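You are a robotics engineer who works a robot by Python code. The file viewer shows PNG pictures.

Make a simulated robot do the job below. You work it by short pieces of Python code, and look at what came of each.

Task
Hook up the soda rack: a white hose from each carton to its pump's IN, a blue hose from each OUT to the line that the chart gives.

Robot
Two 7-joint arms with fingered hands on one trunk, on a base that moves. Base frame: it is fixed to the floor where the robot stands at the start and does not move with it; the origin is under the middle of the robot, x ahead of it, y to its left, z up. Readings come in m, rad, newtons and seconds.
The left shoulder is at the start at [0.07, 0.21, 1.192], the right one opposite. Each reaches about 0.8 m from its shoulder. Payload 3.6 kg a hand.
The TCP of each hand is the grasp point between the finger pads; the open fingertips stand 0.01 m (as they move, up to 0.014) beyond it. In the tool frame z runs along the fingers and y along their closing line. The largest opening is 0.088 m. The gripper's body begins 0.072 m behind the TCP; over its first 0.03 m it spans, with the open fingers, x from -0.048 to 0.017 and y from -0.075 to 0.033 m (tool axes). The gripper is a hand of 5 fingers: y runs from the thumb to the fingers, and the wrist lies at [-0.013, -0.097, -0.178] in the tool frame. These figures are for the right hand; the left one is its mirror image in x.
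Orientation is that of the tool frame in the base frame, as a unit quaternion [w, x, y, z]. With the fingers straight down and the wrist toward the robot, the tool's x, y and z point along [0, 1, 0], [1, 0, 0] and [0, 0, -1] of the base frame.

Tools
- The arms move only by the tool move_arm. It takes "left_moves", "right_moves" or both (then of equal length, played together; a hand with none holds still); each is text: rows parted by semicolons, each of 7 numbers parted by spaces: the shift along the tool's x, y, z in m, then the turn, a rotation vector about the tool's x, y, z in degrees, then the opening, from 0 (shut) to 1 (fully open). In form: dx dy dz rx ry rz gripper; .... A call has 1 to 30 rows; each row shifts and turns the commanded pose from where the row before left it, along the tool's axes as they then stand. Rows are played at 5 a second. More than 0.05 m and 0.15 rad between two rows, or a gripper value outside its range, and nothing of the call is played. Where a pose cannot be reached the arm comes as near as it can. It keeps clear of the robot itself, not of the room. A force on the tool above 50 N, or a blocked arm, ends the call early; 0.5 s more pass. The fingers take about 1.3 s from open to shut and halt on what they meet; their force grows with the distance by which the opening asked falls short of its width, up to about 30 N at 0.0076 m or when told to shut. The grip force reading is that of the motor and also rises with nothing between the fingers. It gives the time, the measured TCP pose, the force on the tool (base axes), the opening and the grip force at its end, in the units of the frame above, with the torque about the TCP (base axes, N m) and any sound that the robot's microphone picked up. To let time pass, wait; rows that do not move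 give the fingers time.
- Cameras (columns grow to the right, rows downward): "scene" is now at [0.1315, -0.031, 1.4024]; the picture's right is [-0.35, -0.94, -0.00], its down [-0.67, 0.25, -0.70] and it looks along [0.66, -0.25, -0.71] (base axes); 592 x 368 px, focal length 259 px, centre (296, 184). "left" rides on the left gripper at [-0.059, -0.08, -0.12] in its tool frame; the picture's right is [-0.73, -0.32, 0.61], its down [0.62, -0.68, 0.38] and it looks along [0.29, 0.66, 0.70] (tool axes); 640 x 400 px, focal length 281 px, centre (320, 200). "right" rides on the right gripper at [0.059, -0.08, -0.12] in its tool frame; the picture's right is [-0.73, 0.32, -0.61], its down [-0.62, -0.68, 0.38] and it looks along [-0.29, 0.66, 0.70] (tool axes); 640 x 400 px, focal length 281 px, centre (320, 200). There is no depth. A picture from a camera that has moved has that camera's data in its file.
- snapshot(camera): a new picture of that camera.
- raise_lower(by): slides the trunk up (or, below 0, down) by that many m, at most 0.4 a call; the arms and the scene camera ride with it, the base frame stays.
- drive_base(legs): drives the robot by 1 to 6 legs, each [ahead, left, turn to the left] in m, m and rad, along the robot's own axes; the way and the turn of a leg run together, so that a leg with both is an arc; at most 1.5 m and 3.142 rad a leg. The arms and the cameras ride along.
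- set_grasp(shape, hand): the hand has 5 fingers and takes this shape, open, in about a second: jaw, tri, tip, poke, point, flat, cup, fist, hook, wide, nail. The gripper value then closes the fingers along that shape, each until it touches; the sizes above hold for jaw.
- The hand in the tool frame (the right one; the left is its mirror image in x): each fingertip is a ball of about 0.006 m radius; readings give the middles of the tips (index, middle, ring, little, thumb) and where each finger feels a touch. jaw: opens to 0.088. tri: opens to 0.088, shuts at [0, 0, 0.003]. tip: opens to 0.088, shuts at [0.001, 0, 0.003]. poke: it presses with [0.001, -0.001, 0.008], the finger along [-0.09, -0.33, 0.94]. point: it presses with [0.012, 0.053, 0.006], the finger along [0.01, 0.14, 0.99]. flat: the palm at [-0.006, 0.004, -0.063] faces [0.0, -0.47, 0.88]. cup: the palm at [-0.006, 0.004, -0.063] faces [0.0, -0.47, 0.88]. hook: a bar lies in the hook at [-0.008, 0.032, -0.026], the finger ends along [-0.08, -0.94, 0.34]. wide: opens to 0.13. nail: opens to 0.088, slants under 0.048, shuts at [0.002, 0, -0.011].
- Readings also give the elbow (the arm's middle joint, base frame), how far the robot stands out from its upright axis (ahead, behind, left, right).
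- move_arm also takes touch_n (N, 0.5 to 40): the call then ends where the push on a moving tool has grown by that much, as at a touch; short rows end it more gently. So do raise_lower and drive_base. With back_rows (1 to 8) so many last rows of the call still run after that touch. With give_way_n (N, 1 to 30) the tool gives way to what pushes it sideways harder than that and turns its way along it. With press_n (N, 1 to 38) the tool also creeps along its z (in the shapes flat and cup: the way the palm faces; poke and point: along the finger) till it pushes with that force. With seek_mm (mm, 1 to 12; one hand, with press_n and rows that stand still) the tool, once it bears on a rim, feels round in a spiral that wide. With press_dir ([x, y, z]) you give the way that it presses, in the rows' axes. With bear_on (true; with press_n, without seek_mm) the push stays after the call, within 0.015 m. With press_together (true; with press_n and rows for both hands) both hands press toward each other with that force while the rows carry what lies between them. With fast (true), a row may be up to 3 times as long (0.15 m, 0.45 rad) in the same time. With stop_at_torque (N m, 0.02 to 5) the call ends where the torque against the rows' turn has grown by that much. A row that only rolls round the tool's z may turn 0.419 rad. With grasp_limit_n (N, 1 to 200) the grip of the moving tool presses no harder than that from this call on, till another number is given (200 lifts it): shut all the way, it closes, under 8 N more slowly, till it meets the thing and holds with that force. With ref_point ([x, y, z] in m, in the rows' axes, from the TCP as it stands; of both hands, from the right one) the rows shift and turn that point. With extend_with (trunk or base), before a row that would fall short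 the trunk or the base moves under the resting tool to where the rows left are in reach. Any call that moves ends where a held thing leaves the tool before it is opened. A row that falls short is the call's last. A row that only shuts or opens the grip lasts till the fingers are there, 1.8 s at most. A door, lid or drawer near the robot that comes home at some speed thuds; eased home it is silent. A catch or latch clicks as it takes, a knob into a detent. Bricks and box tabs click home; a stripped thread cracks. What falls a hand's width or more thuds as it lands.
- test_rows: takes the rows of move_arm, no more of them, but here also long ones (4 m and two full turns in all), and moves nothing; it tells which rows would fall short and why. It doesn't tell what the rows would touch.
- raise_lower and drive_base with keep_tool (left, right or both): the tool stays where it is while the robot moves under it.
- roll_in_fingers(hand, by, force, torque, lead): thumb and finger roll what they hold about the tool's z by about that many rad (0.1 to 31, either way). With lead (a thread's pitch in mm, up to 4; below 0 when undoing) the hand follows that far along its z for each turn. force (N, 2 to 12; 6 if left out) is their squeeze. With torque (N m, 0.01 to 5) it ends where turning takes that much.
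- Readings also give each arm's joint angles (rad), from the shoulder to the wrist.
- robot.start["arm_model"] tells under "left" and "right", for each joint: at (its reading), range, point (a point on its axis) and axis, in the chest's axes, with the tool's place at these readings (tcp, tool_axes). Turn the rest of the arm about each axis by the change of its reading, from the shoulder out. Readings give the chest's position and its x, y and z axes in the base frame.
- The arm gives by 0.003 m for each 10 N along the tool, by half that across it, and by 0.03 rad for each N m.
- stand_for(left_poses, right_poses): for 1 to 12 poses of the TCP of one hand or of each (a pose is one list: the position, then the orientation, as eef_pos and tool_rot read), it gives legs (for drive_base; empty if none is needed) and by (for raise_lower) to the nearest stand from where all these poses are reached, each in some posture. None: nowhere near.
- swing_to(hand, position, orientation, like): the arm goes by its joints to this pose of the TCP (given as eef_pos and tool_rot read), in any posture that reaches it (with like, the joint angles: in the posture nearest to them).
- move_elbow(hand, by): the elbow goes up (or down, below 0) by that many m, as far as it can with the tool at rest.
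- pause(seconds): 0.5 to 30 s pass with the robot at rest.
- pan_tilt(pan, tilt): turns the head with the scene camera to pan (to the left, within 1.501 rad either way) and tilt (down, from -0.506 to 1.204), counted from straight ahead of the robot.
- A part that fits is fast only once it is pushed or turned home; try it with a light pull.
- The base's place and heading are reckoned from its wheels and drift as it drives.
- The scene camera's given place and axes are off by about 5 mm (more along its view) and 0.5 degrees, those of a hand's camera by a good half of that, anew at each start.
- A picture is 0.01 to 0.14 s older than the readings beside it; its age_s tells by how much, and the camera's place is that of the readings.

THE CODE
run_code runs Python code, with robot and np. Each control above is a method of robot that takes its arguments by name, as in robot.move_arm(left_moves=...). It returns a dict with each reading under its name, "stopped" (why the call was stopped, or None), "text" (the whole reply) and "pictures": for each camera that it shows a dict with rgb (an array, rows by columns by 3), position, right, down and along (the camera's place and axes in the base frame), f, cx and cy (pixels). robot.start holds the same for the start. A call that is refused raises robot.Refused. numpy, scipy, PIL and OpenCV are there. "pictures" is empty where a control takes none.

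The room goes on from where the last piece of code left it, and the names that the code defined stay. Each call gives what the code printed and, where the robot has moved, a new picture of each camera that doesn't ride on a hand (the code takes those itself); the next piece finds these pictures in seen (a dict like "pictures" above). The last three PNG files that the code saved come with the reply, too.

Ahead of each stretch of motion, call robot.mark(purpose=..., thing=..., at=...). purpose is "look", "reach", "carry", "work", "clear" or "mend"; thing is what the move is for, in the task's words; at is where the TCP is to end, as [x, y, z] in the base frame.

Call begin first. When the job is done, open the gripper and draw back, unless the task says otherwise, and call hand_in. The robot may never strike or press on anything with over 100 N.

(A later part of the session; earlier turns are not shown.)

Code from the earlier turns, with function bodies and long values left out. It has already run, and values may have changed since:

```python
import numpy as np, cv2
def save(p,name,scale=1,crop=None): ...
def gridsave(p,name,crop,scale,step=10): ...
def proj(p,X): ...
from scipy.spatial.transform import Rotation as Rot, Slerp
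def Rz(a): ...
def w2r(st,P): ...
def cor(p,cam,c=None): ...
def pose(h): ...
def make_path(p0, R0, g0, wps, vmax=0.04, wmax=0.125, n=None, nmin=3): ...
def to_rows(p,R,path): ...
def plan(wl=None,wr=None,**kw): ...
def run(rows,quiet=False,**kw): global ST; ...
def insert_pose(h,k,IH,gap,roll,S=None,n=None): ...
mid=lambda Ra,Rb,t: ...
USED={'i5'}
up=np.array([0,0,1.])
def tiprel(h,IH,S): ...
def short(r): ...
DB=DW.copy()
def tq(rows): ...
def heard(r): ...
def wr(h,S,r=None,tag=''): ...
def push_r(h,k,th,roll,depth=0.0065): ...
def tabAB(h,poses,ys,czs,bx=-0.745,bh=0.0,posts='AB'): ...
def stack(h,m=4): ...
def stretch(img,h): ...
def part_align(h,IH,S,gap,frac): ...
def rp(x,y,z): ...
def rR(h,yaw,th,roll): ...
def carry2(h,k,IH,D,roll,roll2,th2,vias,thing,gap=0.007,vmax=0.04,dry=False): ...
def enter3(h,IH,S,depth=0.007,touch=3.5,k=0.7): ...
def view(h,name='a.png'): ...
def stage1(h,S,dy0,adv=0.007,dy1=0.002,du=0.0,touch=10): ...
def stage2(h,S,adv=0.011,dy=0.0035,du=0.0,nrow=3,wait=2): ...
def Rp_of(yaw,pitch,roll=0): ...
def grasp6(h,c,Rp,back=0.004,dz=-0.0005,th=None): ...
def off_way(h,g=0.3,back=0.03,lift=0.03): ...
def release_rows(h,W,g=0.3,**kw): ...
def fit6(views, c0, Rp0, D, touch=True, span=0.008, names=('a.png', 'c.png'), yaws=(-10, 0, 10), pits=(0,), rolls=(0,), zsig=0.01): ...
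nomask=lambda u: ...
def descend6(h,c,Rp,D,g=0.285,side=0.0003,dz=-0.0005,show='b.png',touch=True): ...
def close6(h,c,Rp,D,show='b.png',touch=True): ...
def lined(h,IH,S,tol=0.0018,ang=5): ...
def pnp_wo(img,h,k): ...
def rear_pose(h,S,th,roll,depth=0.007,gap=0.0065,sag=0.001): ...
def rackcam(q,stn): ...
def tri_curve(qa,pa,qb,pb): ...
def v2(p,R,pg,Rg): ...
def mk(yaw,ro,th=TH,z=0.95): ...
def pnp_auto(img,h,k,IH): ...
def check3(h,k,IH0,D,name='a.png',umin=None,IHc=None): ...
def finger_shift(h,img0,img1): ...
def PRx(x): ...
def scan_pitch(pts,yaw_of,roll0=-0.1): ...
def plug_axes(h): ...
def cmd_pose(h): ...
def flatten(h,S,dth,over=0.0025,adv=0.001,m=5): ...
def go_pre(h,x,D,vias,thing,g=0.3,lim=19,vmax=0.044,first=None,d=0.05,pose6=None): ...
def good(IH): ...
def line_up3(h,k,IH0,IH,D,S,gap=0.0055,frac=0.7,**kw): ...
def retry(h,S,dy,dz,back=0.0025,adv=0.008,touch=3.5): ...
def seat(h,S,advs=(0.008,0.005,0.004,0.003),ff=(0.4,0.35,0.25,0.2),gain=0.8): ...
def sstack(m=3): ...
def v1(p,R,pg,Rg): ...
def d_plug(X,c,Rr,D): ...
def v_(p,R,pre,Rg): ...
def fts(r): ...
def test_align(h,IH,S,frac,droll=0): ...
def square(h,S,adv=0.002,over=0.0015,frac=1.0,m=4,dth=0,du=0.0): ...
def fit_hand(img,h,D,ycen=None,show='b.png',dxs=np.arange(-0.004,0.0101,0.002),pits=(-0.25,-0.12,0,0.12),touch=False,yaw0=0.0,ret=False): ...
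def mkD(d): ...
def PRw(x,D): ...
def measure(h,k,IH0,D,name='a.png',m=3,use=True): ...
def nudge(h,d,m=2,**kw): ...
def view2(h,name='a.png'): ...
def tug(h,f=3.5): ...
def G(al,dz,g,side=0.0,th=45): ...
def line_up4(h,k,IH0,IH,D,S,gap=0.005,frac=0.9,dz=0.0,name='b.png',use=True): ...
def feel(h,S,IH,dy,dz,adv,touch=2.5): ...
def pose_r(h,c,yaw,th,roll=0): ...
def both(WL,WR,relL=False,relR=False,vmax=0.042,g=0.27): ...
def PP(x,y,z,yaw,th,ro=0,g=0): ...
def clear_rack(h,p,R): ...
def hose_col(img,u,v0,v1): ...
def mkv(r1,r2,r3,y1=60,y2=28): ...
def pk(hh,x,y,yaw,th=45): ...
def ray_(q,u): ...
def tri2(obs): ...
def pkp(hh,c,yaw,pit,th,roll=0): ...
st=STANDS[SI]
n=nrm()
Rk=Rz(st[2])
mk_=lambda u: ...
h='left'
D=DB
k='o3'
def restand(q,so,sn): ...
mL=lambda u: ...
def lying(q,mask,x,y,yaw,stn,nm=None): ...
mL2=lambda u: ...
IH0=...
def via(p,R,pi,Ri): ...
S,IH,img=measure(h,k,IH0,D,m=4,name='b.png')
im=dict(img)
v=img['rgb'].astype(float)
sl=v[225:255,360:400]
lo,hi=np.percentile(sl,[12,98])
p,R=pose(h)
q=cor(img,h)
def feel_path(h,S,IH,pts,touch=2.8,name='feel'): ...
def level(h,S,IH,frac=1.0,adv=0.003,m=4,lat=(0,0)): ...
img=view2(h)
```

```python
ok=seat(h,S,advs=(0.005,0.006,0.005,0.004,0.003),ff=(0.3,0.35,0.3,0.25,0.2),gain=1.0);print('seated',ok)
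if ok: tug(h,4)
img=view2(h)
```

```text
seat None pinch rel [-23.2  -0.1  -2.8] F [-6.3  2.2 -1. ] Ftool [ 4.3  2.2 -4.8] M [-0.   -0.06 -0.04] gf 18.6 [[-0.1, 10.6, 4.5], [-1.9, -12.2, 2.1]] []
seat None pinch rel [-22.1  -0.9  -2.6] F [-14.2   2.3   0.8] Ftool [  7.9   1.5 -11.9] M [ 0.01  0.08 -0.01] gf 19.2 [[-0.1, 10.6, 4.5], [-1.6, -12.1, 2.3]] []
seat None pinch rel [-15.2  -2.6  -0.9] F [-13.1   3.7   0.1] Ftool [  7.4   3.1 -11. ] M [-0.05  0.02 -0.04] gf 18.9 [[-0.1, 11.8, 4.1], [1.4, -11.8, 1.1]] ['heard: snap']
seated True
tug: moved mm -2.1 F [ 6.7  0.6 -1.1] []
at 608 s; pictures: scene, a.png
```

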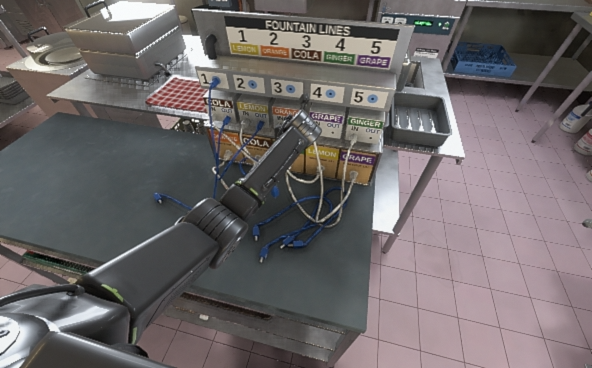

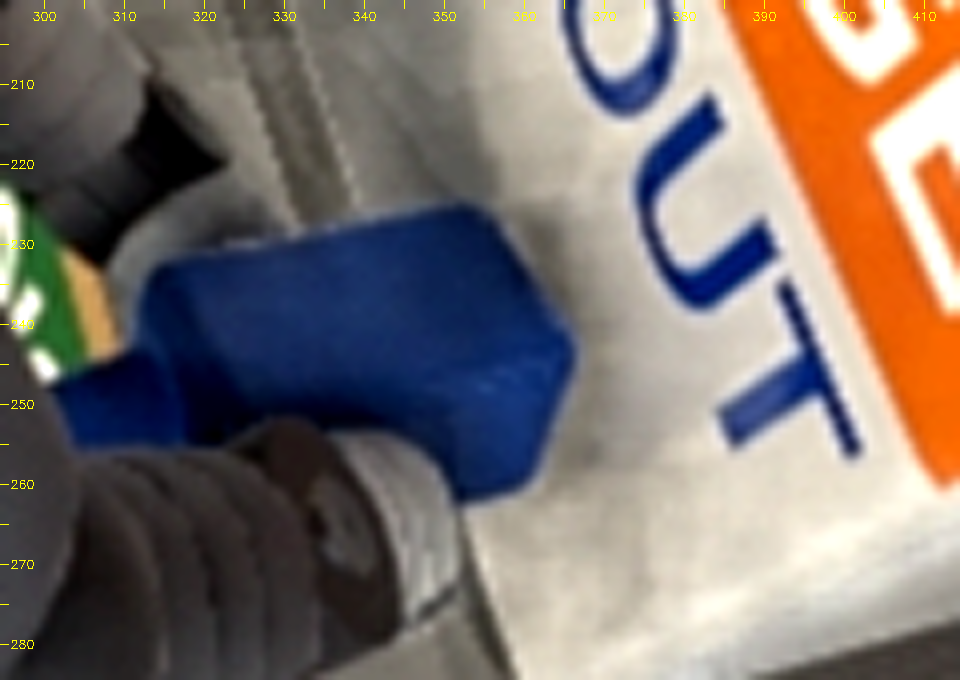

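```python
USED.add('o3')
iR=stack('right',3);qR=cor(iR,'right');print(proj(qR,rp(-0.2,0.08,0.83)));save(iR,'a.png',scale=2)
S0=sstack(3);gridsave(S0,'b.png',(170,100,400,290),5,10)
```

```text
[-235.6827  556.3965]
at 608 s; pictures: a.png, b.png
```

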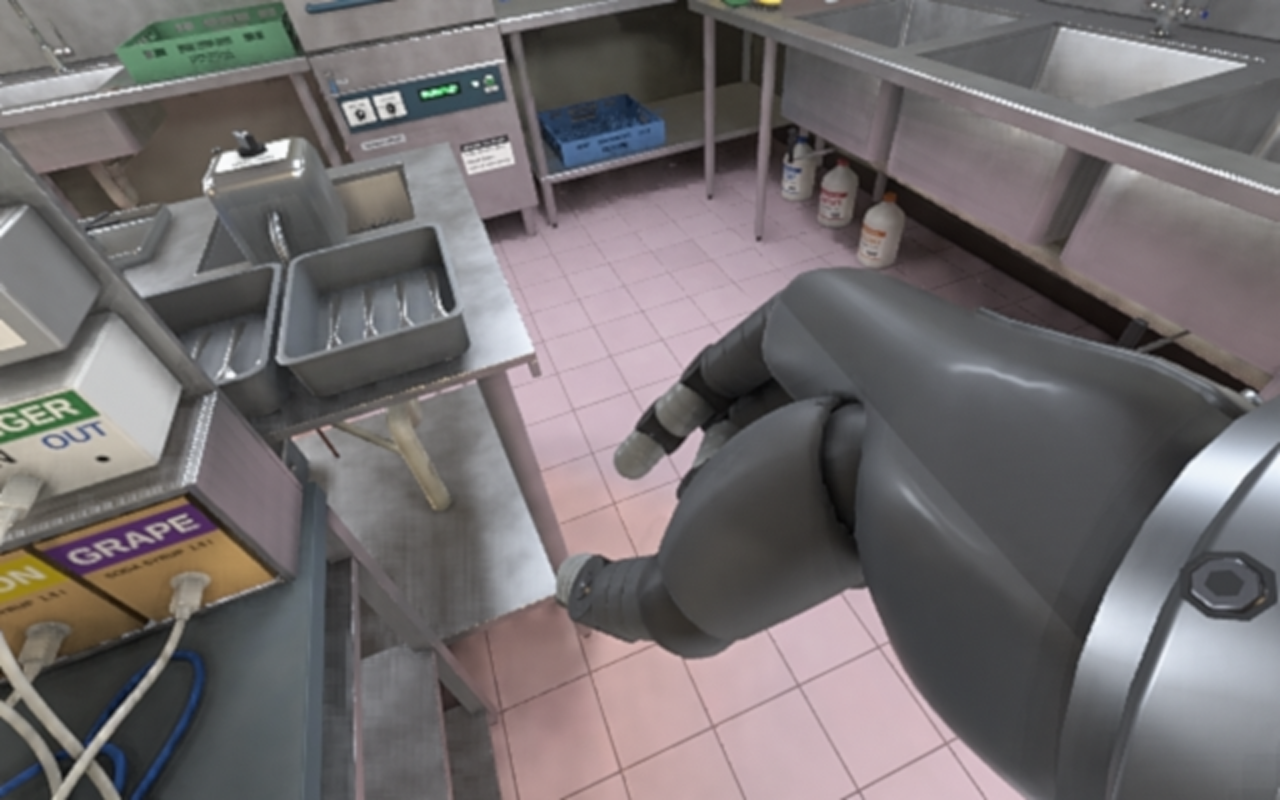

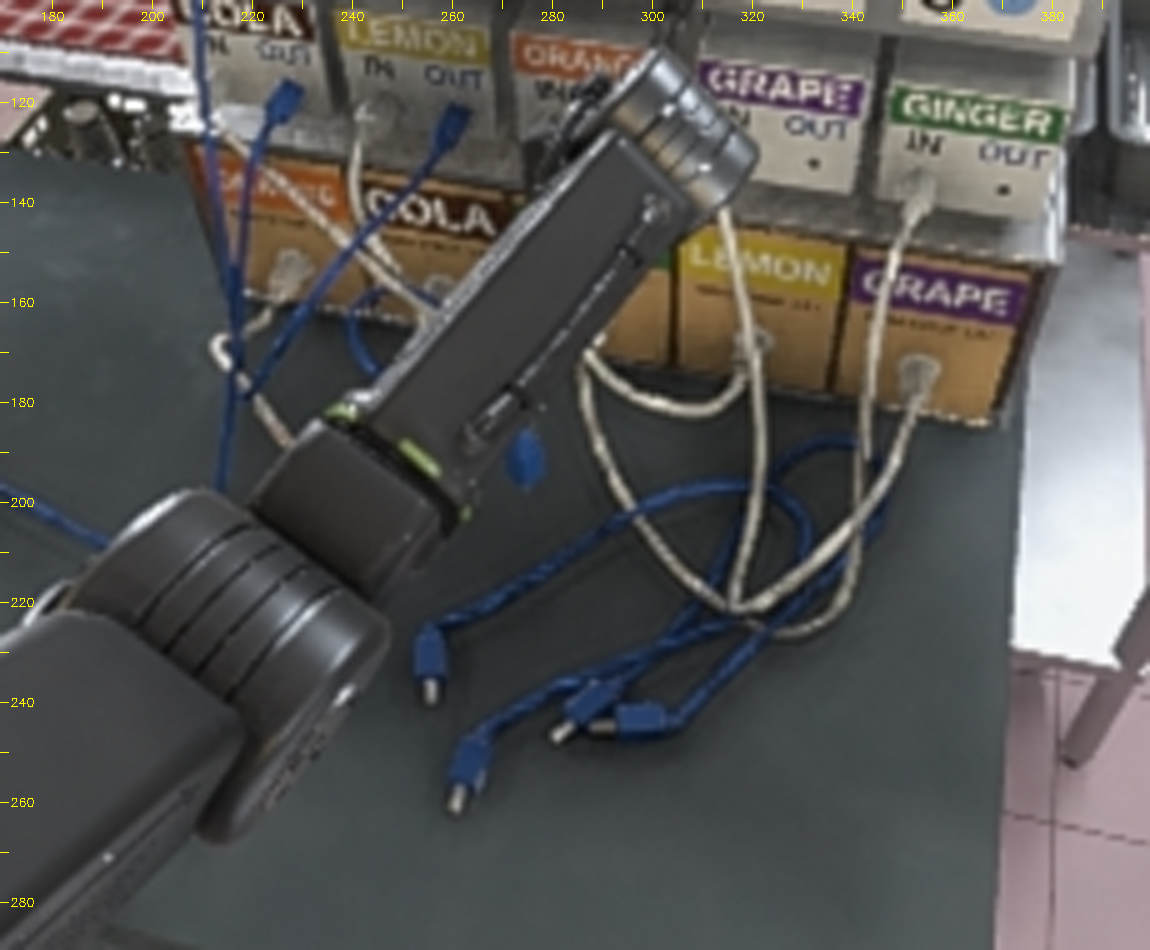

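```python
for zz in (0.82,0.85,0.88):
    q=cor(S0,'scene');d=ray_(q,(274,192));P=q['position']+d*((zz-q['position'][2])/d[2]);print(w2r(st,P).round(3))
yaws=(-170,-150,-130,-110,-90,-70,-50,-30)
for TH_ in (-15,-30,-40):
    print('TH',TH_,yaws);tabAB('left',[pose_r('left',(-0.17,0.01,0.85),yw,TH_) for yw in yaws],[-0.196,-0.1,0.0],[1.18,1.27],posts='A')
print('l2: th50 r60,80; th60 r60,80; th70 r60,80')
tabAB('left',[push_r('left','l2',t,ro) for t in (50,60,70) for ro in (60,80)],[-0.196,-0.1,0.0],[1.18,1.27],posts='A')
```

```text
[-0.125  0.016  0.82 ]
[-0.148  0.007  0.85 ]
[-0.17  -0.002  0.88 ]
TH -15 (-170, -150, -130, -110, -90, -70, -50, -30)
A cz 1.18 -0.20:  .   79  72  50  30  19  12   4 | -0.10:  18  79  61  40  26  17   9   2 |  0.00:  79  74  53  36  23  13   2  . 
A cz 1.27 -0.20:  .   68  85  61  38  24  15   7 | -0.10:  25  81  73  48  29  19  10   2 |  0.00:  14  76  63  41  25  14   3  . 
TH -30 (-170, -150, -130, -110, -90, -70, -50, -30)
A cz 1.18 -0.20:   9  75  56  29  16   9   2  .  | -0.10:  49  72  42  23  14   5  .   .  |  0.00:  70  60  35  20  10   2  .   . 
A cz 1.27 -0.20:  36  92  67  37  19  12   4   2 | -0.10:  50  82  51  27  15   7   2  .  |  0.00:  68  72  42  22  11   2  .   . 
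TH -40 (-170, -150, -130, -110, -90, -70, -50, -30)
A cz 1.18 -0.20:  45  68  42  15   7   2  .   .  | -0.10:  71  58  27  12   6   2  .   .  |  0.00:  81  45  22  11   2  .   .   . 
A cz 1.27 -0.20:  68  91  52  22  20  11   2  .  | -0.10:  79  71  36  17  13   2  .   .  |  0.00:  83  58  29  14   3  .   .   . 
l2: th50 r60,80; th60 r60,80; th70 r60,80
A cz 1.18 -0.20:  45  48  23  26   9  13 | -0.10:  22  28   9  12   2   2 |  0.00:   8  13   2   2   2   2
A cz 1.27 -0.20:  46  59  30  34  20  25 | -0.10:  28  35  14  24  14  15 |  0.00:  18  25   7  17  16  19
at 608 s; pictures: none, as the robot has not moved
```

```python
Rh=rR(h,-140,-35,0);ph=rp(-0.15,0.005,0.855)-Rh[:,2]*0.125;print(w2r(st,ph))
p,R=pose(h);ow=off_way(h,0.29,0.04,0.03)
W=ow+[(rp(-0.15,-0.03,1.04),mid(R,Rh,0.45),0.3),(ph,Rh,0.33)]
rows=release_rows(h,W,g=0.29,vmax=0.04);txt=tq({h:rows[h]+['0 0 0.05 0 0 0 0.3']});print(len(rows[h]),txt)
if 'every row' in txt:
    robot.mark(purpose='reach',thing='blue hose plug (ORANGE), free end',at=rp(-0.15,0.005,0.855).tolist())
    r=run(rows,quiet=True,grasp_limit_n=19);short(r);print(r['stopped'],r[h+'_joint angles'],heard(r))
    img=stack(h,3);save(img,'a.png',scale=2);S0=sstack(3);gridsave(S0,'b.png',(200,110,340,250),8,10)
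```

```text
[-0.2049 -0.0411  0.9574]
27 every row is in reach
None [0.604, 0.728, -0.915, 1.976, 0.311, -1.108, -0.019] []
at 615 s; pictures: scene, a.png, b.png
```

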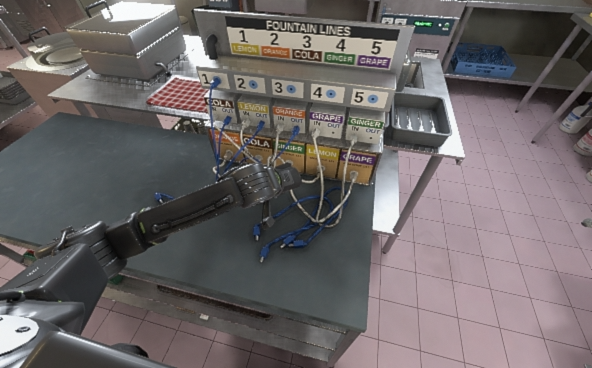

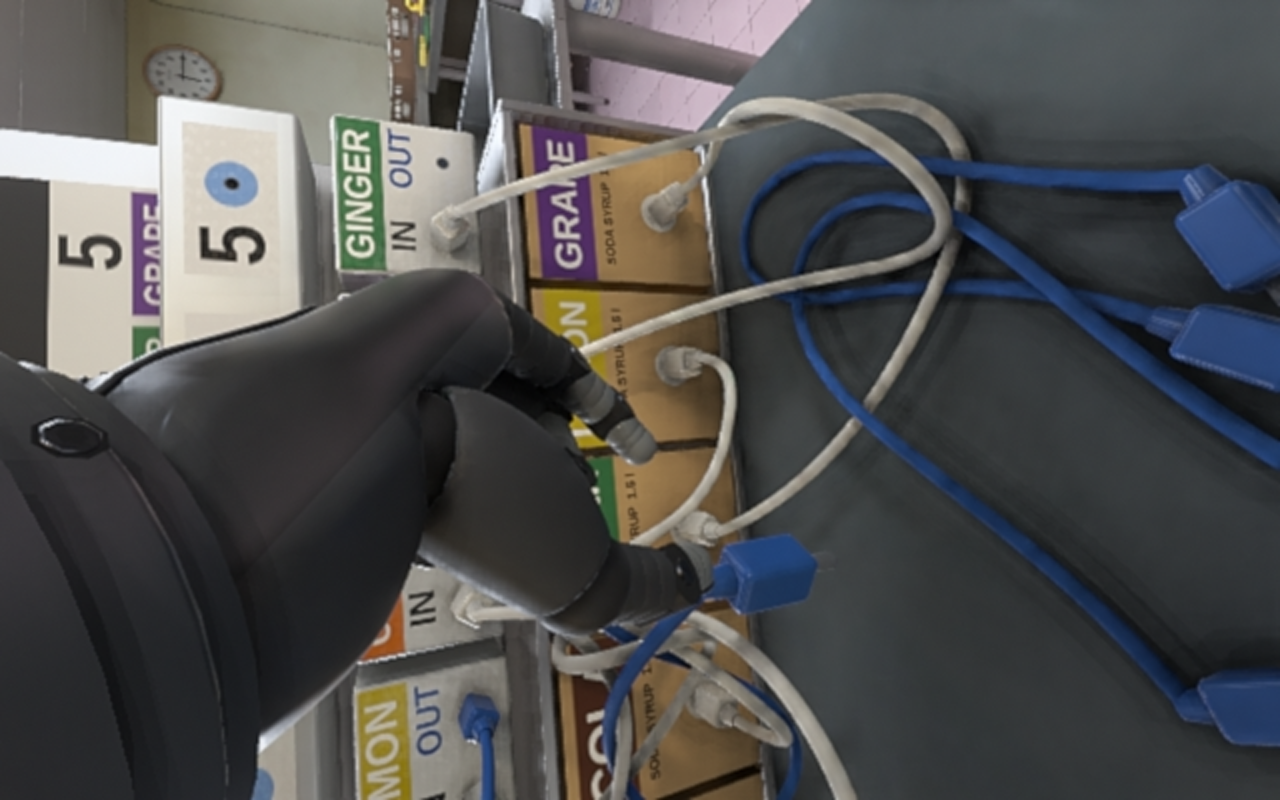

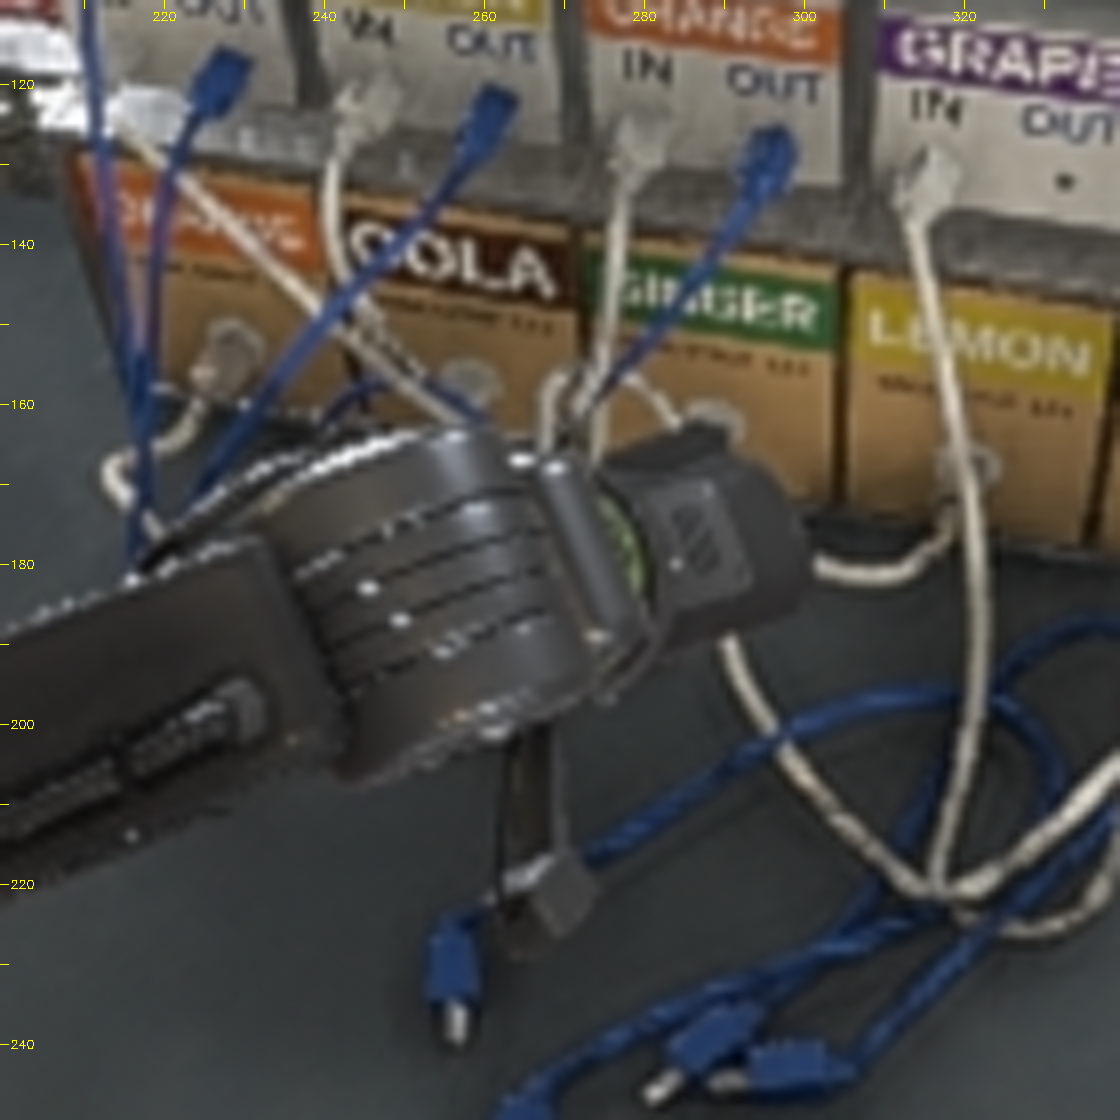

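```python
qL=cor(img,h);P,e=tri2([(qL,(384,287)),(q,(274.3,191.3))]);print(w2r(st,P).round(4),e,np.linalg.norm(P-qL['position']))
gridsave(img,'b.png',(260,240,440,400),6,10)
Rp0=rR(h,-140,0,0)*0;Rp0=Rz(st[2]+np.radians(-140))@Rot.from_rotvec([0,np.radians(88),0]).as_matrix()
mL=lambda u:(u[0]<362)
c1,Rp1=fit6([(qL,mL,1)],P,Rp0,DB,touch=False,rolls=(-40,-25,-10,5,20,35),yaws=(0,),pits=(-10,0,10),span=0.0048,names=('a.png',None),zsig=0.005)
print((Rk.T@Rp1).round(2))
```

```text
[-0.1876 -0.0102  0.9067] 7.33062898060948e-05 0.20306773985912324
-11.98 [-0.1958 -0.0137  0.9133] yaw,pitch,roll [-129.    89.4   -9.7] 0.24 105
-11.91 [-0.196  -0.0137  0.9135] yaw,pitch,roll [-125.4   89.2   -6.3] 0.29 107
-11.91 [-0.196  -0.0137  0.9135] yaw,pitch,roll [-125.6   89.2   -6.6] 0.29 105
[[-0.01  0.87 -0.49]
 [-0.01 -0.49 -0.87]
 [-1.   -0.    0.01]]
at 615 s; pictures: b.png, a.png
```

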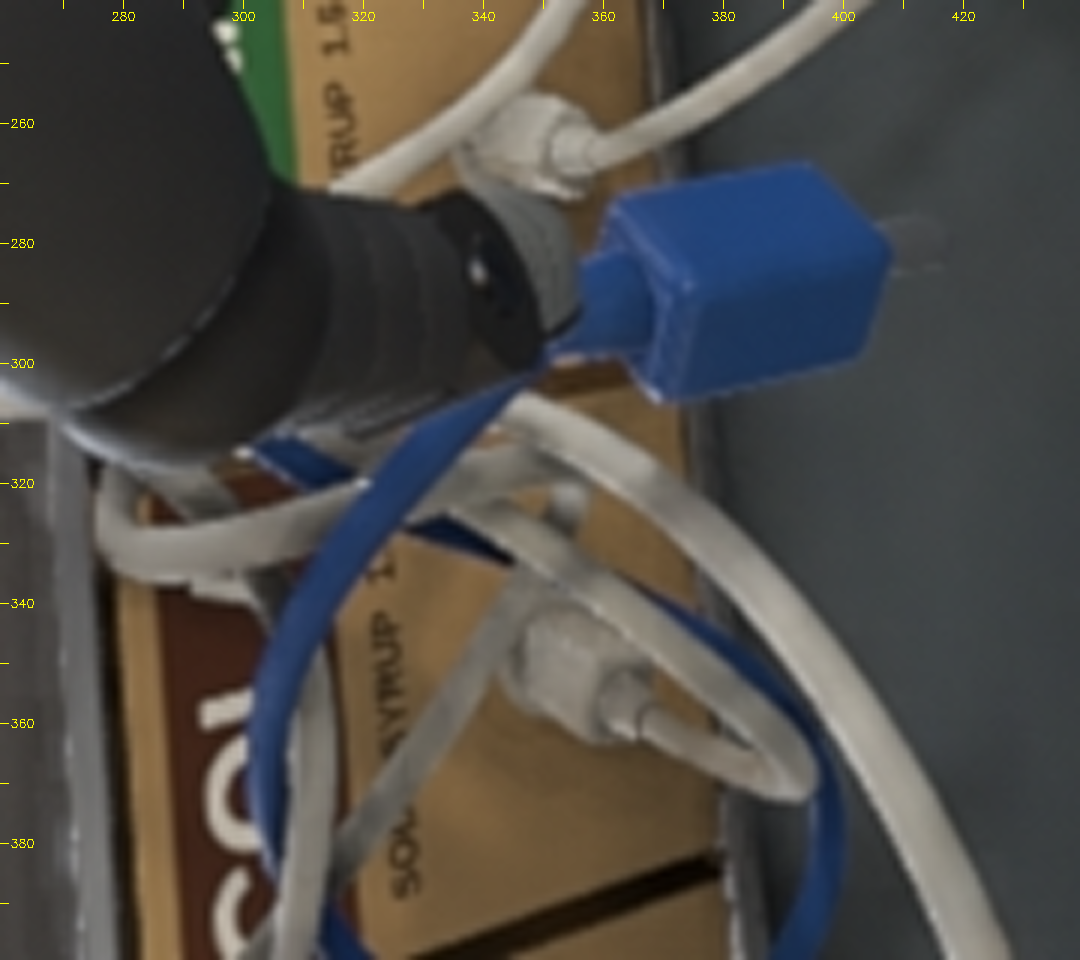

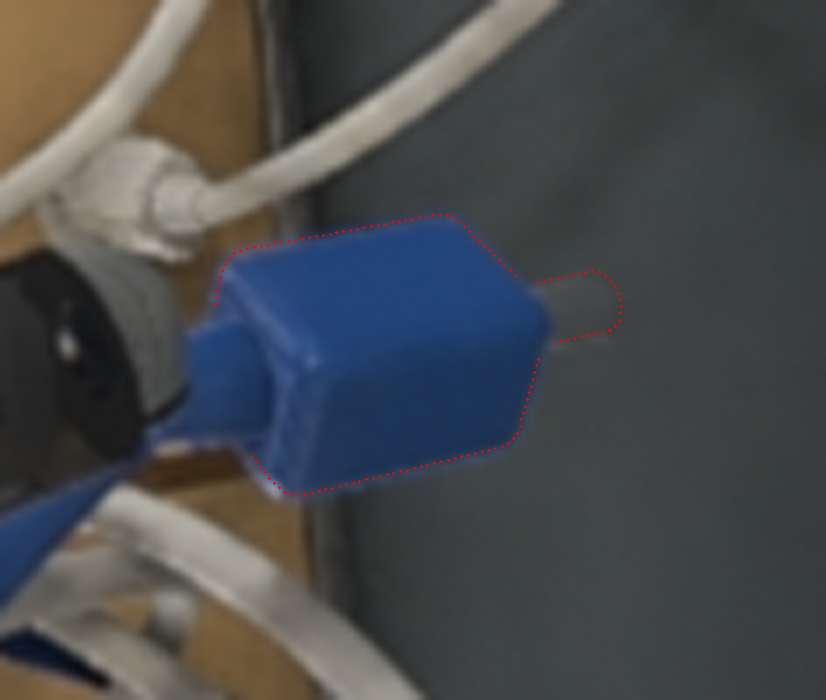

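```python
c1=rp(-0.1925,-0.0123,0.9107);Rf=Rp1
pg,Rg,_=G(-0.006,0.0,0.34,0,52);print((Rk.T@Rg).round(2))
rows=plan(wl=[(pg-Rg[:,2]*0.012,Rg,0.34)],vmax=0.012);print(len(rows[h]),tq(rows))
r=run(rows,quiet=True);short(r);print(r['stopped'],r[h+'_contact_force'],r.get(h+'_touch'))
img2=stack(h,3);qL2=cor(img2,h);u0=proj(qL2,c1);print(u0)
mL2=lambda u:(u[0]<u0[0]-21) or (u[1]>u0[1]+10 and u[0]<358)
c2,Rp2=fit6([(qL2,mL2,1),(qL,mL,1)],c1,Rp1,DB,touch=False,rolls=(0,),yaws=(-6,0,6),pits=(0,),span=0.0048,names=('a.png','c.png'),zsig=0.005)
print('shift in tool',(pose(h)[1].T@(c2-c1)*1e3).round(1))
```

```text
[[ 0.39  0.87  0.3 ]
 [ 0.69 -0.49  0.53]
 [ 0.61 -0.   -0.79]]
5 every row is in reach
None [0.1, -0.3, -0.2] None
[356.9209 255.9625]
-11.17 [-0.1945 -0.0133  0.9146] yaw,pitch,roll [-121.9   89.5   -2.8] 0.31 86
-11.16 [-0.1946 -0.0134  0.9146] yaw,pitch,roll [-122.6   89.5   -3.3] 0.31 87
-11.14 [-0.1946 -0.0134  0.9146] yaw,pitch,roll [-122.2   89.5   -3.3] 0.31 86
shift in tool [ 0.9 -1.3 -4.3]
at 617 s; pictures: scene, a.png, c.png
```

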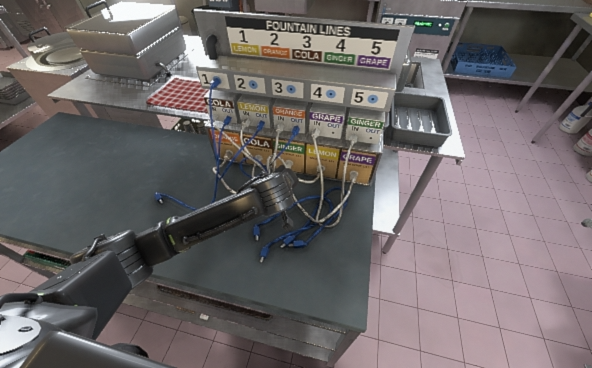

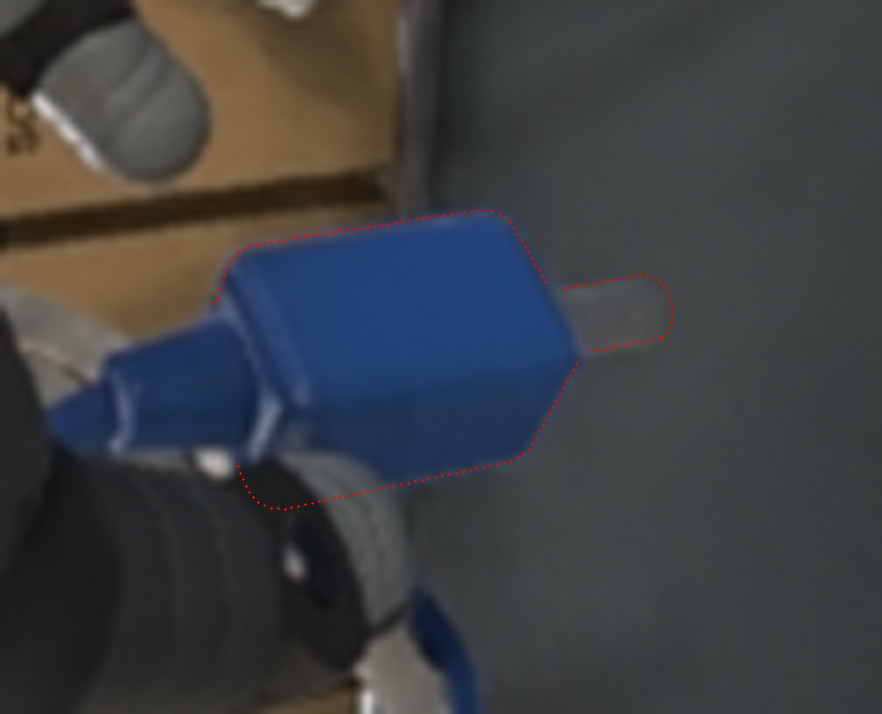

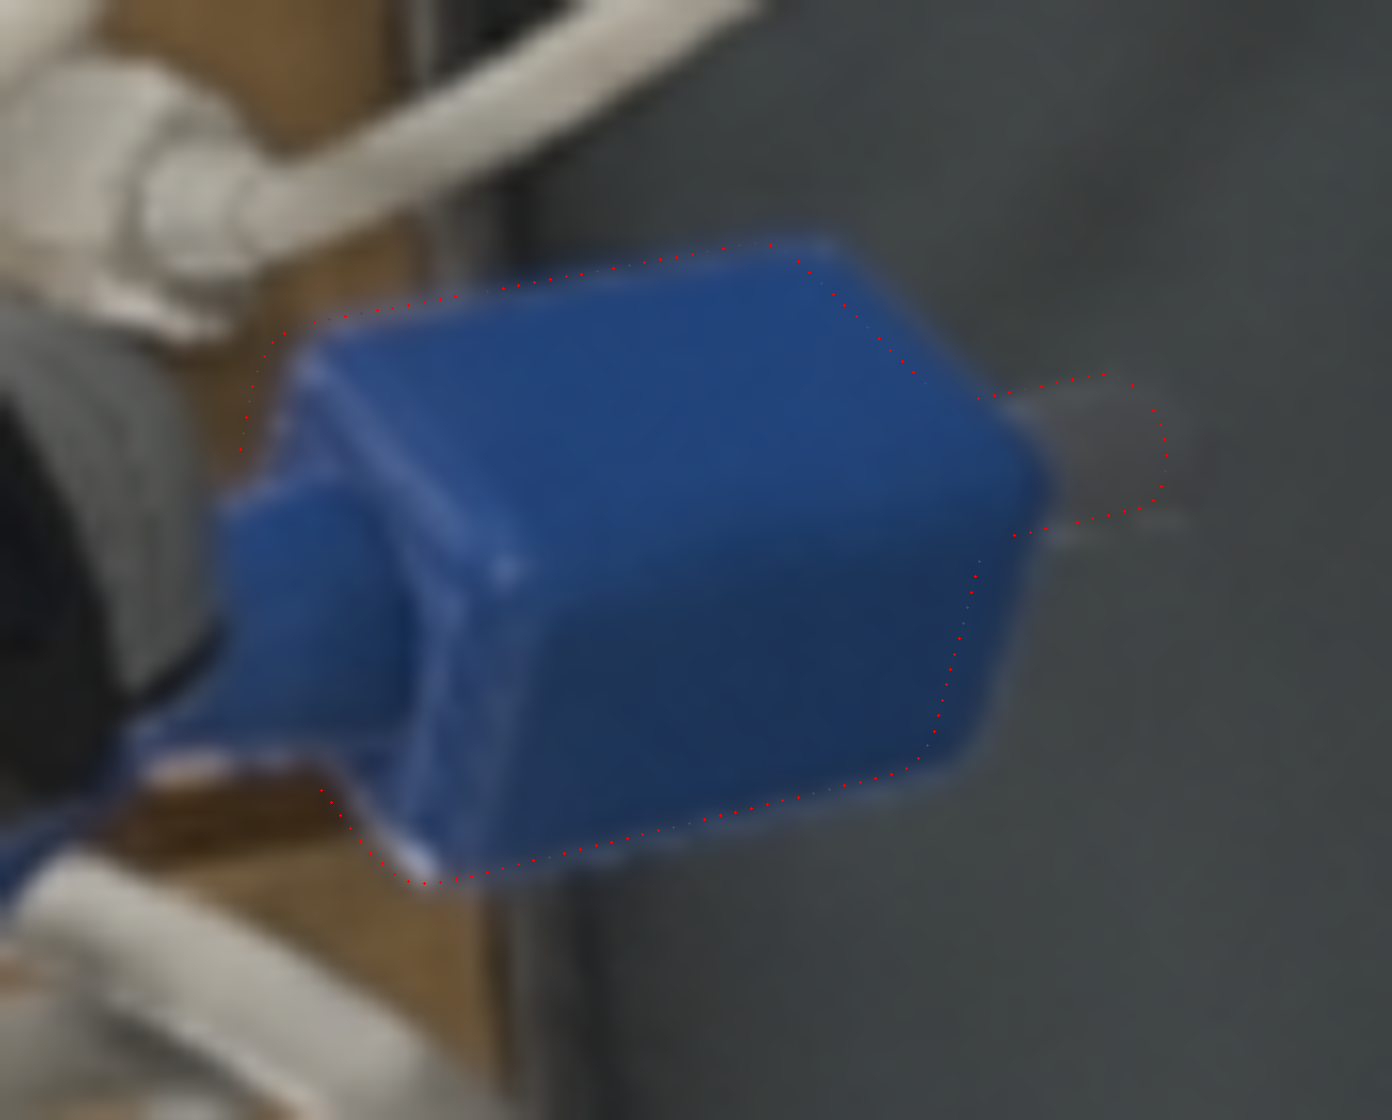

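```python
c1=c2;Rf=Rp2
g_=G(-0.0065,0.0005,0.31,0.0,52);rows=plan(wl=[g_],vmax=0.006);r=run(rows,quiet=True);short(r)
e=Rf.T@(pose(h)[0]-g_[0]);print('err',(e*1e3).round(1),r[h+'_contact_force'],r.get(h+'_touch'))
if np.abs(e).max()<0.0022:
    r=run({h:['0 0 0 0 0 0 0']},quiet=True);short(r);print(fts(r))
    IH0=fit_hand(stack(h,2),h,DB,touch=False,pits=(0.0,0.12,0.25),dxs=np.arange(-0.002,0.0061,0.002))
```

```text
err [-0.8  0.3 -0.7] [0.2, -0.1, -0.4] None
('w 0.0127 gf 19.5 d 24.8', [[-0.002, 0.0115, 0.0029], [-0.0003, -0.0132, 0.0023]], [[-0.0001, 0.0077, 0.0032], [-0.0002, -0.0085, 0.0013]], [-0.5, 0.1, 0.3])
-10.42 [ 3.4 -0.  -0.9] [ 0.2  9.4 -0.3] 0.26 70 low 96.5
-10.41 [ 3.4 -0.  -0.9] [ 0.2  9.4 -0.3] 0.26 70 low 96.5
-10.41 [ 3.4 -0.  -0.9] [ 0.2  9.4 -0.3] 0.26 70 low 96.5
-10.41 [ 3.4 -0.  -0.9] [ 0.2  9.4 -0.3] 0.26 70 low 96.5
pinch in plug frame [-6.6 -0.  -0.8]
at 620 s; pictures: scene, b.png
```

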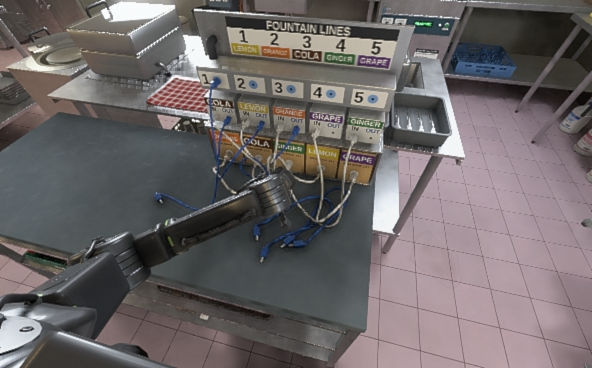

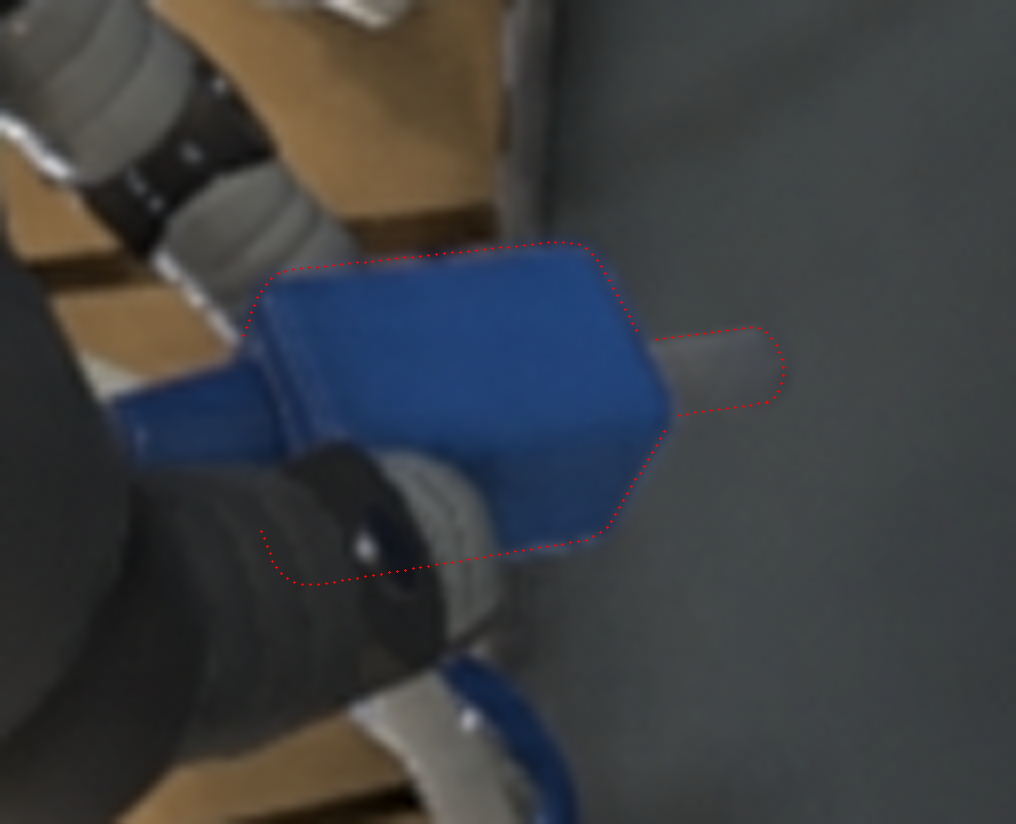

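```python
k='l2'
p,R=pose(h)
for roll in (70,80):
    pi,Ri=insert_pose(h,k,IH0,0.009,roll);print(roll,np.degrees(Rot.from_matrix(R.T@Ri).magnitude()),(Rk.T@Rot.from_matrix(Ri@R.T).as_rotvec()).round(2))
    for t in (0.25,0.5,0.75,1):
        Rt=mid(R,Ri,t);print('  ',t,'nose',(Rk.T@Rt@IH0['a']).round(2),'y',(Rk.T@Rt[:,1]).round(2),'z',(Rk.T@Rt[:,2]).round(2))
def via(p,R,pi,Ri):
    return [(rp(-0.195,0.01,0.975),mid(R,Ri,0.4),0),(rp(-0.15,0.06,1.04),mid(R,Ri,0.85),0),(pi-n*0.05-up*0.008,Ri,0)]
carry2(h,k,IH0,DB,78,78,55,[via],'x',gap=0.009,vmax=0.036,dry=True)
```

```text
70 172.44019665222106 [ 2.13 -0.14 -2.12]
   0.25 nose [ 0.19  0.49 -0.85] y [ 0.53 -0.78 -0.33] z [ 0.64  0.62 -0.46]
   0.5 nose [ 0.54  0.67 -0.51] y [ 0.14 -0.67 -0.73] z [ 0.92  0.36 -0.15]
   0.75 nose [ 0.87  0.47 -0.17] y [-0.08 -0.22 -0.97] z [ 0.99 -0.12 -0.05]
   1 nose [ 1.  0. -0.] y [-0.01  0.34 -0.94] z [ 0.81 -0.55 -0.2 ]
80 165.37015923813644 [ 2.03 -0.31 -2.02]
   0.25 nose [ 0.21  0.46 -0.86] y [ 0.55 -0.79 -0.28] z [ 0.65  0.61 -0.45]
   0.5 nose [ 0.56  0.63 -0.54] y [ 0.18 -0.73 -0.65] z [ 0.93  0.35 -0.13]
   0.75 nose [ 0.87  0.44 -0.19] y [-0.04 -0.35 -0.94] z [ 0.99 -0.12  0.01]
   1 nose [ 1. -0. -0.] y [-0.01  0.17 -0.98] z [ 0.81 -0.57 -0.11]
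27 rows 25 +5: left hand would fall short: row 22, 23, 24, 25, 26, 27, 28, 29, 30 (row 22: joint 7 at its end (1 is at the shoulder); short by 0.022 m and 0.07 rad;
at 620 s; pictures: scene
```

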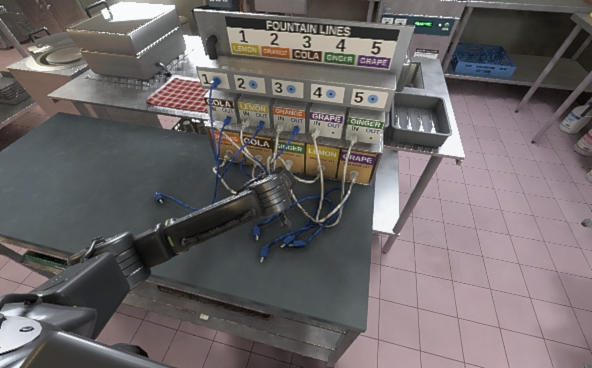

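```python
def via(p,R,pi,Ri):
    return [PP(-0.2,0.0,0.965,-95,0,5),PP(-0.19,0.03,1.01,-55,30,25),PP(-0.14,0.07,1.06,-20,48,55),(pi-n*0.05-up*0.005,Ri,0)]
for roll in (78,70):
    ok=carry2(h,k,IH0,DB,roll,roll,55,[via],'x',gap=0.009,vmax=0.04,dry=True)
    if ok:break
pi,Ri=insert_pose(h,k,IH0,0.009,roll);p,R=pose(h)
path=make_path(p,R,0,via(p,R,pi,Ri)+[(pi,Ri,0)],vmax=0.04)
for pt in path[::3]:print(w2r(st,pt[0]).round(3),'nose',(Rk.T@pt[1]@IH0['a']).round(2),'y',(Rk.T@pt[1][:,1]).round(2))
```

```text
31 rows 25 +5: every row is in reach
[-0.196 -0.015  0.927] nose [-0.01 -0.02 -1.  ] y [ 0.89 -0.46  0.  ]
[-0.198 -0.008  0.947] nose [-0.1  -0.3  -0.95] y [ 0.96 -0.27 -0.01]
[-0.199  0.     0.967] nose [-0.12 -0.57 -0.82] y [ 0.99 -0.08 -0.08]
[-0.196  0.011  0.983] nose [ 0.01 -0.74 -0.67] y [ 0.97  0.17 -0.17]
[-0.193  0.022  0.999] nose [ 0.19 -0.84 -0.51] y [ 0.88  0.39 -0.29]
[-0.187  0.034  1.015] nose [ 0.41 -0.84 -0.35] y [ 0.72  0.54 -0.44]
[-0.17   0.049  1.033] nose [ 0.63 -0.75 -0.2 ] y [ 0.52  0.61 -0.59]
[-0.152  0.064  1.051] nose [ 0.82 -0.57 -0.1 ] y [ 0.32  0.59 -0.74]
[-0.123  0.081  1.069] nose [ 0.94 -0.33 -0.03] y [ 0.13  0.47 -0.87]
[-0.078  0.102  1.089] nose [ 1.   -0.07  0.  ] y [ 0.02  0.27 -0.96]
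[-0.017  0.108  1.099] nose [ 1.  0. -0.] y [-0.01  0.21 -0.98]
at 620 s; pictures: scene
```

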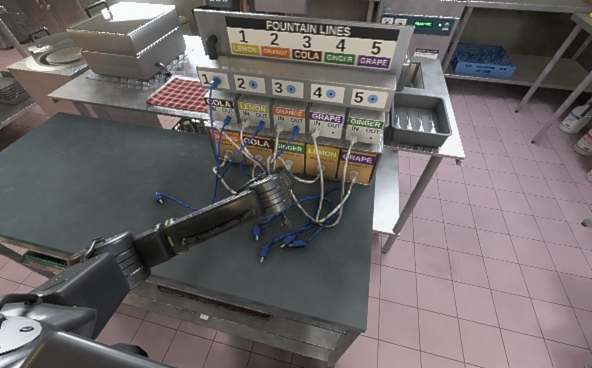

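```python
rows=to_rows(p,R,path)
robot.mark(purpose='carry',thing='blue hose plug (ORANGE) to line 2',at=(pi+n*0.023).tolist())
r=run({h:rows[:25]},quiet=True);short(r);F=Rk.T@np.array(r[h+'_contact_force']);print(F.round(1),fts(r),r['stopped'],heard(r))
if np.linalg.norm(F)<3 and not r['stopped'] and r[h+'_grip_force']>15:
    r=run({h:rows[25:]},quiet=True);short(r);print((Rk.T@np.array(r[h+'_contact_force'])).round(1),fts(r),r['stopped'],heard(r),r[h+'_joint angles'])
    S,IH,img=measure(h,k,IH0,D,m=1);save(img,'b.png',scale=2)
else:
    img=stack(h,1);save(img,'b.png',scale=2)
```

```text
[ 0.7  0.  -0.7] ('w 0.0126 gf 19.0 d 24.8', [[-0.002, 0.0115, 0.0029], [-0.0003, -0.0132, 0.0023]], [[0.0002, 0.0082, 0.0027], [-0.0001, -0.0084, 0.0019]], [0.7, -0.1, -0.7]) None []
[-1.3  0.2 -0.2] ('w 0.0126 gf 18.7 d 24.8', [[-0.002, 0.0115, 0.0029], [-0.0003, -0.0132, 0.0023]], [[-0.0002, 0.0081, 0.0026], [0.0011, -0.0094, 0.0018]], [-1.3, 0.4, -0.2]) None [] [0.993, 0.684, -0.611, 1.11, 1.185, -1.052, 2.527]
pnp {'l2': [0.0, -0.0], 'l3': [-0.0, 0.0]} shift [-1.2 -0.  -1.9] along ray 0.4 +- 1.3
thumb [0.2 0.1] 0.62 index [-0.1 -0.2] 0.88 -> yaw -0.5 | fit slip [-0.2 -0.1 -0.9] roll,pitch,yaw [ 2.9 -1.9 -1.9] 98 0.26
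tip rel [-7.8  1.1  0. ] axis off [1.4 2.5] tilt 54.5
at 627 s; pictures: scene, a.png, b.png
```

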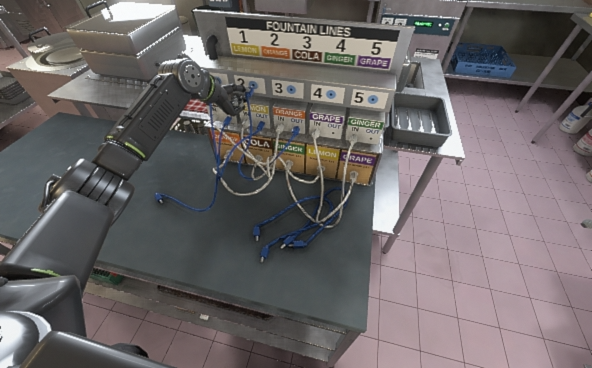

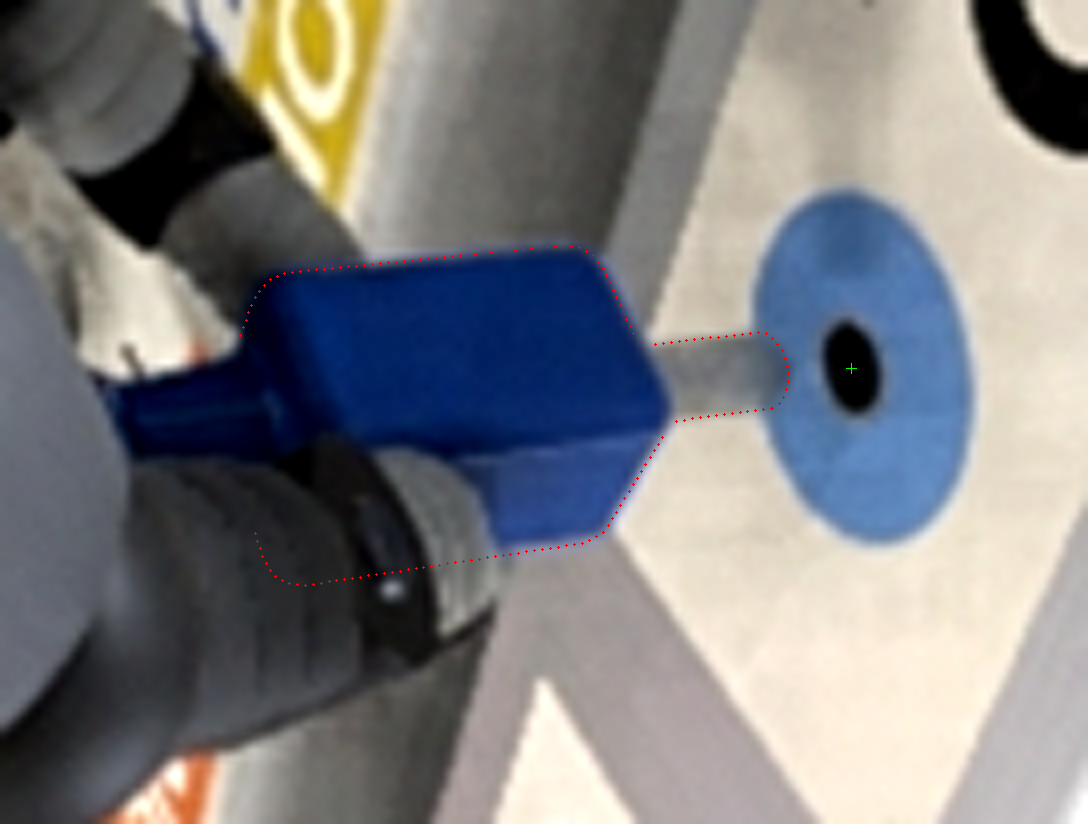

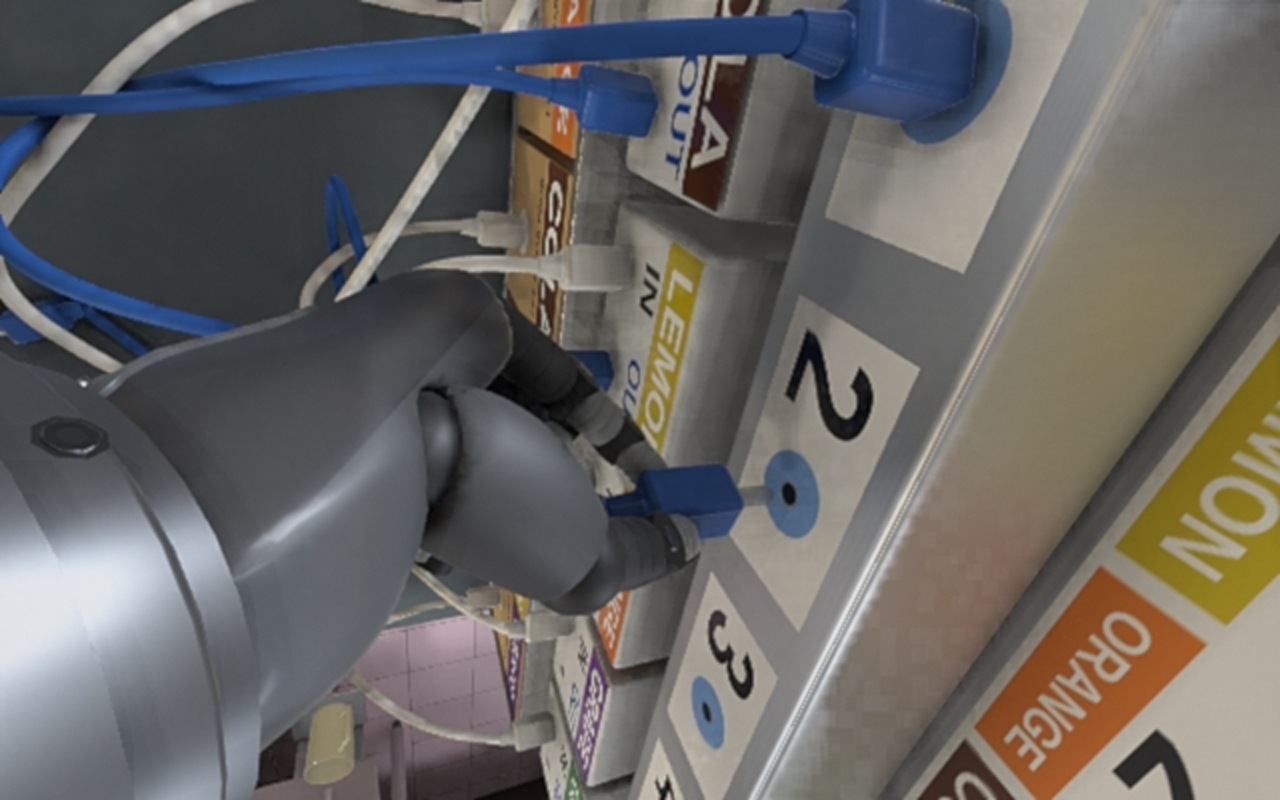

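```python
robot.mark(purpose='work',thing='blue hose plug (ORANGE) into line 2',at=(pose(h)[0]+n*0.022).tolist())
r=feel_path(h,S,IH,[(2,-0.6,0),(4,-1.1,0),(6,-1.1,0),(8,-1.1,0),(10,-1.1,0),(12,-1.1,0),(13.5,-1.1,0)])
img=view2(h)
```

```text
feel stopped in row 7 ( pinch rel [-30.4   1.   -0.1] F [-1.5  0.9 -1.5] Ftool [ 0.4  1.7 -1.5] M [-0.01 -0.07 -0.01] gf 18.8 [[-2.0, 11.5, 2.9], [0.4, -12.9, 2.9]] []
  tip [3.2 1.5 2.4] moved [10.9  0.5  2.4]
at 629 s; pictures: scene, a.png
```

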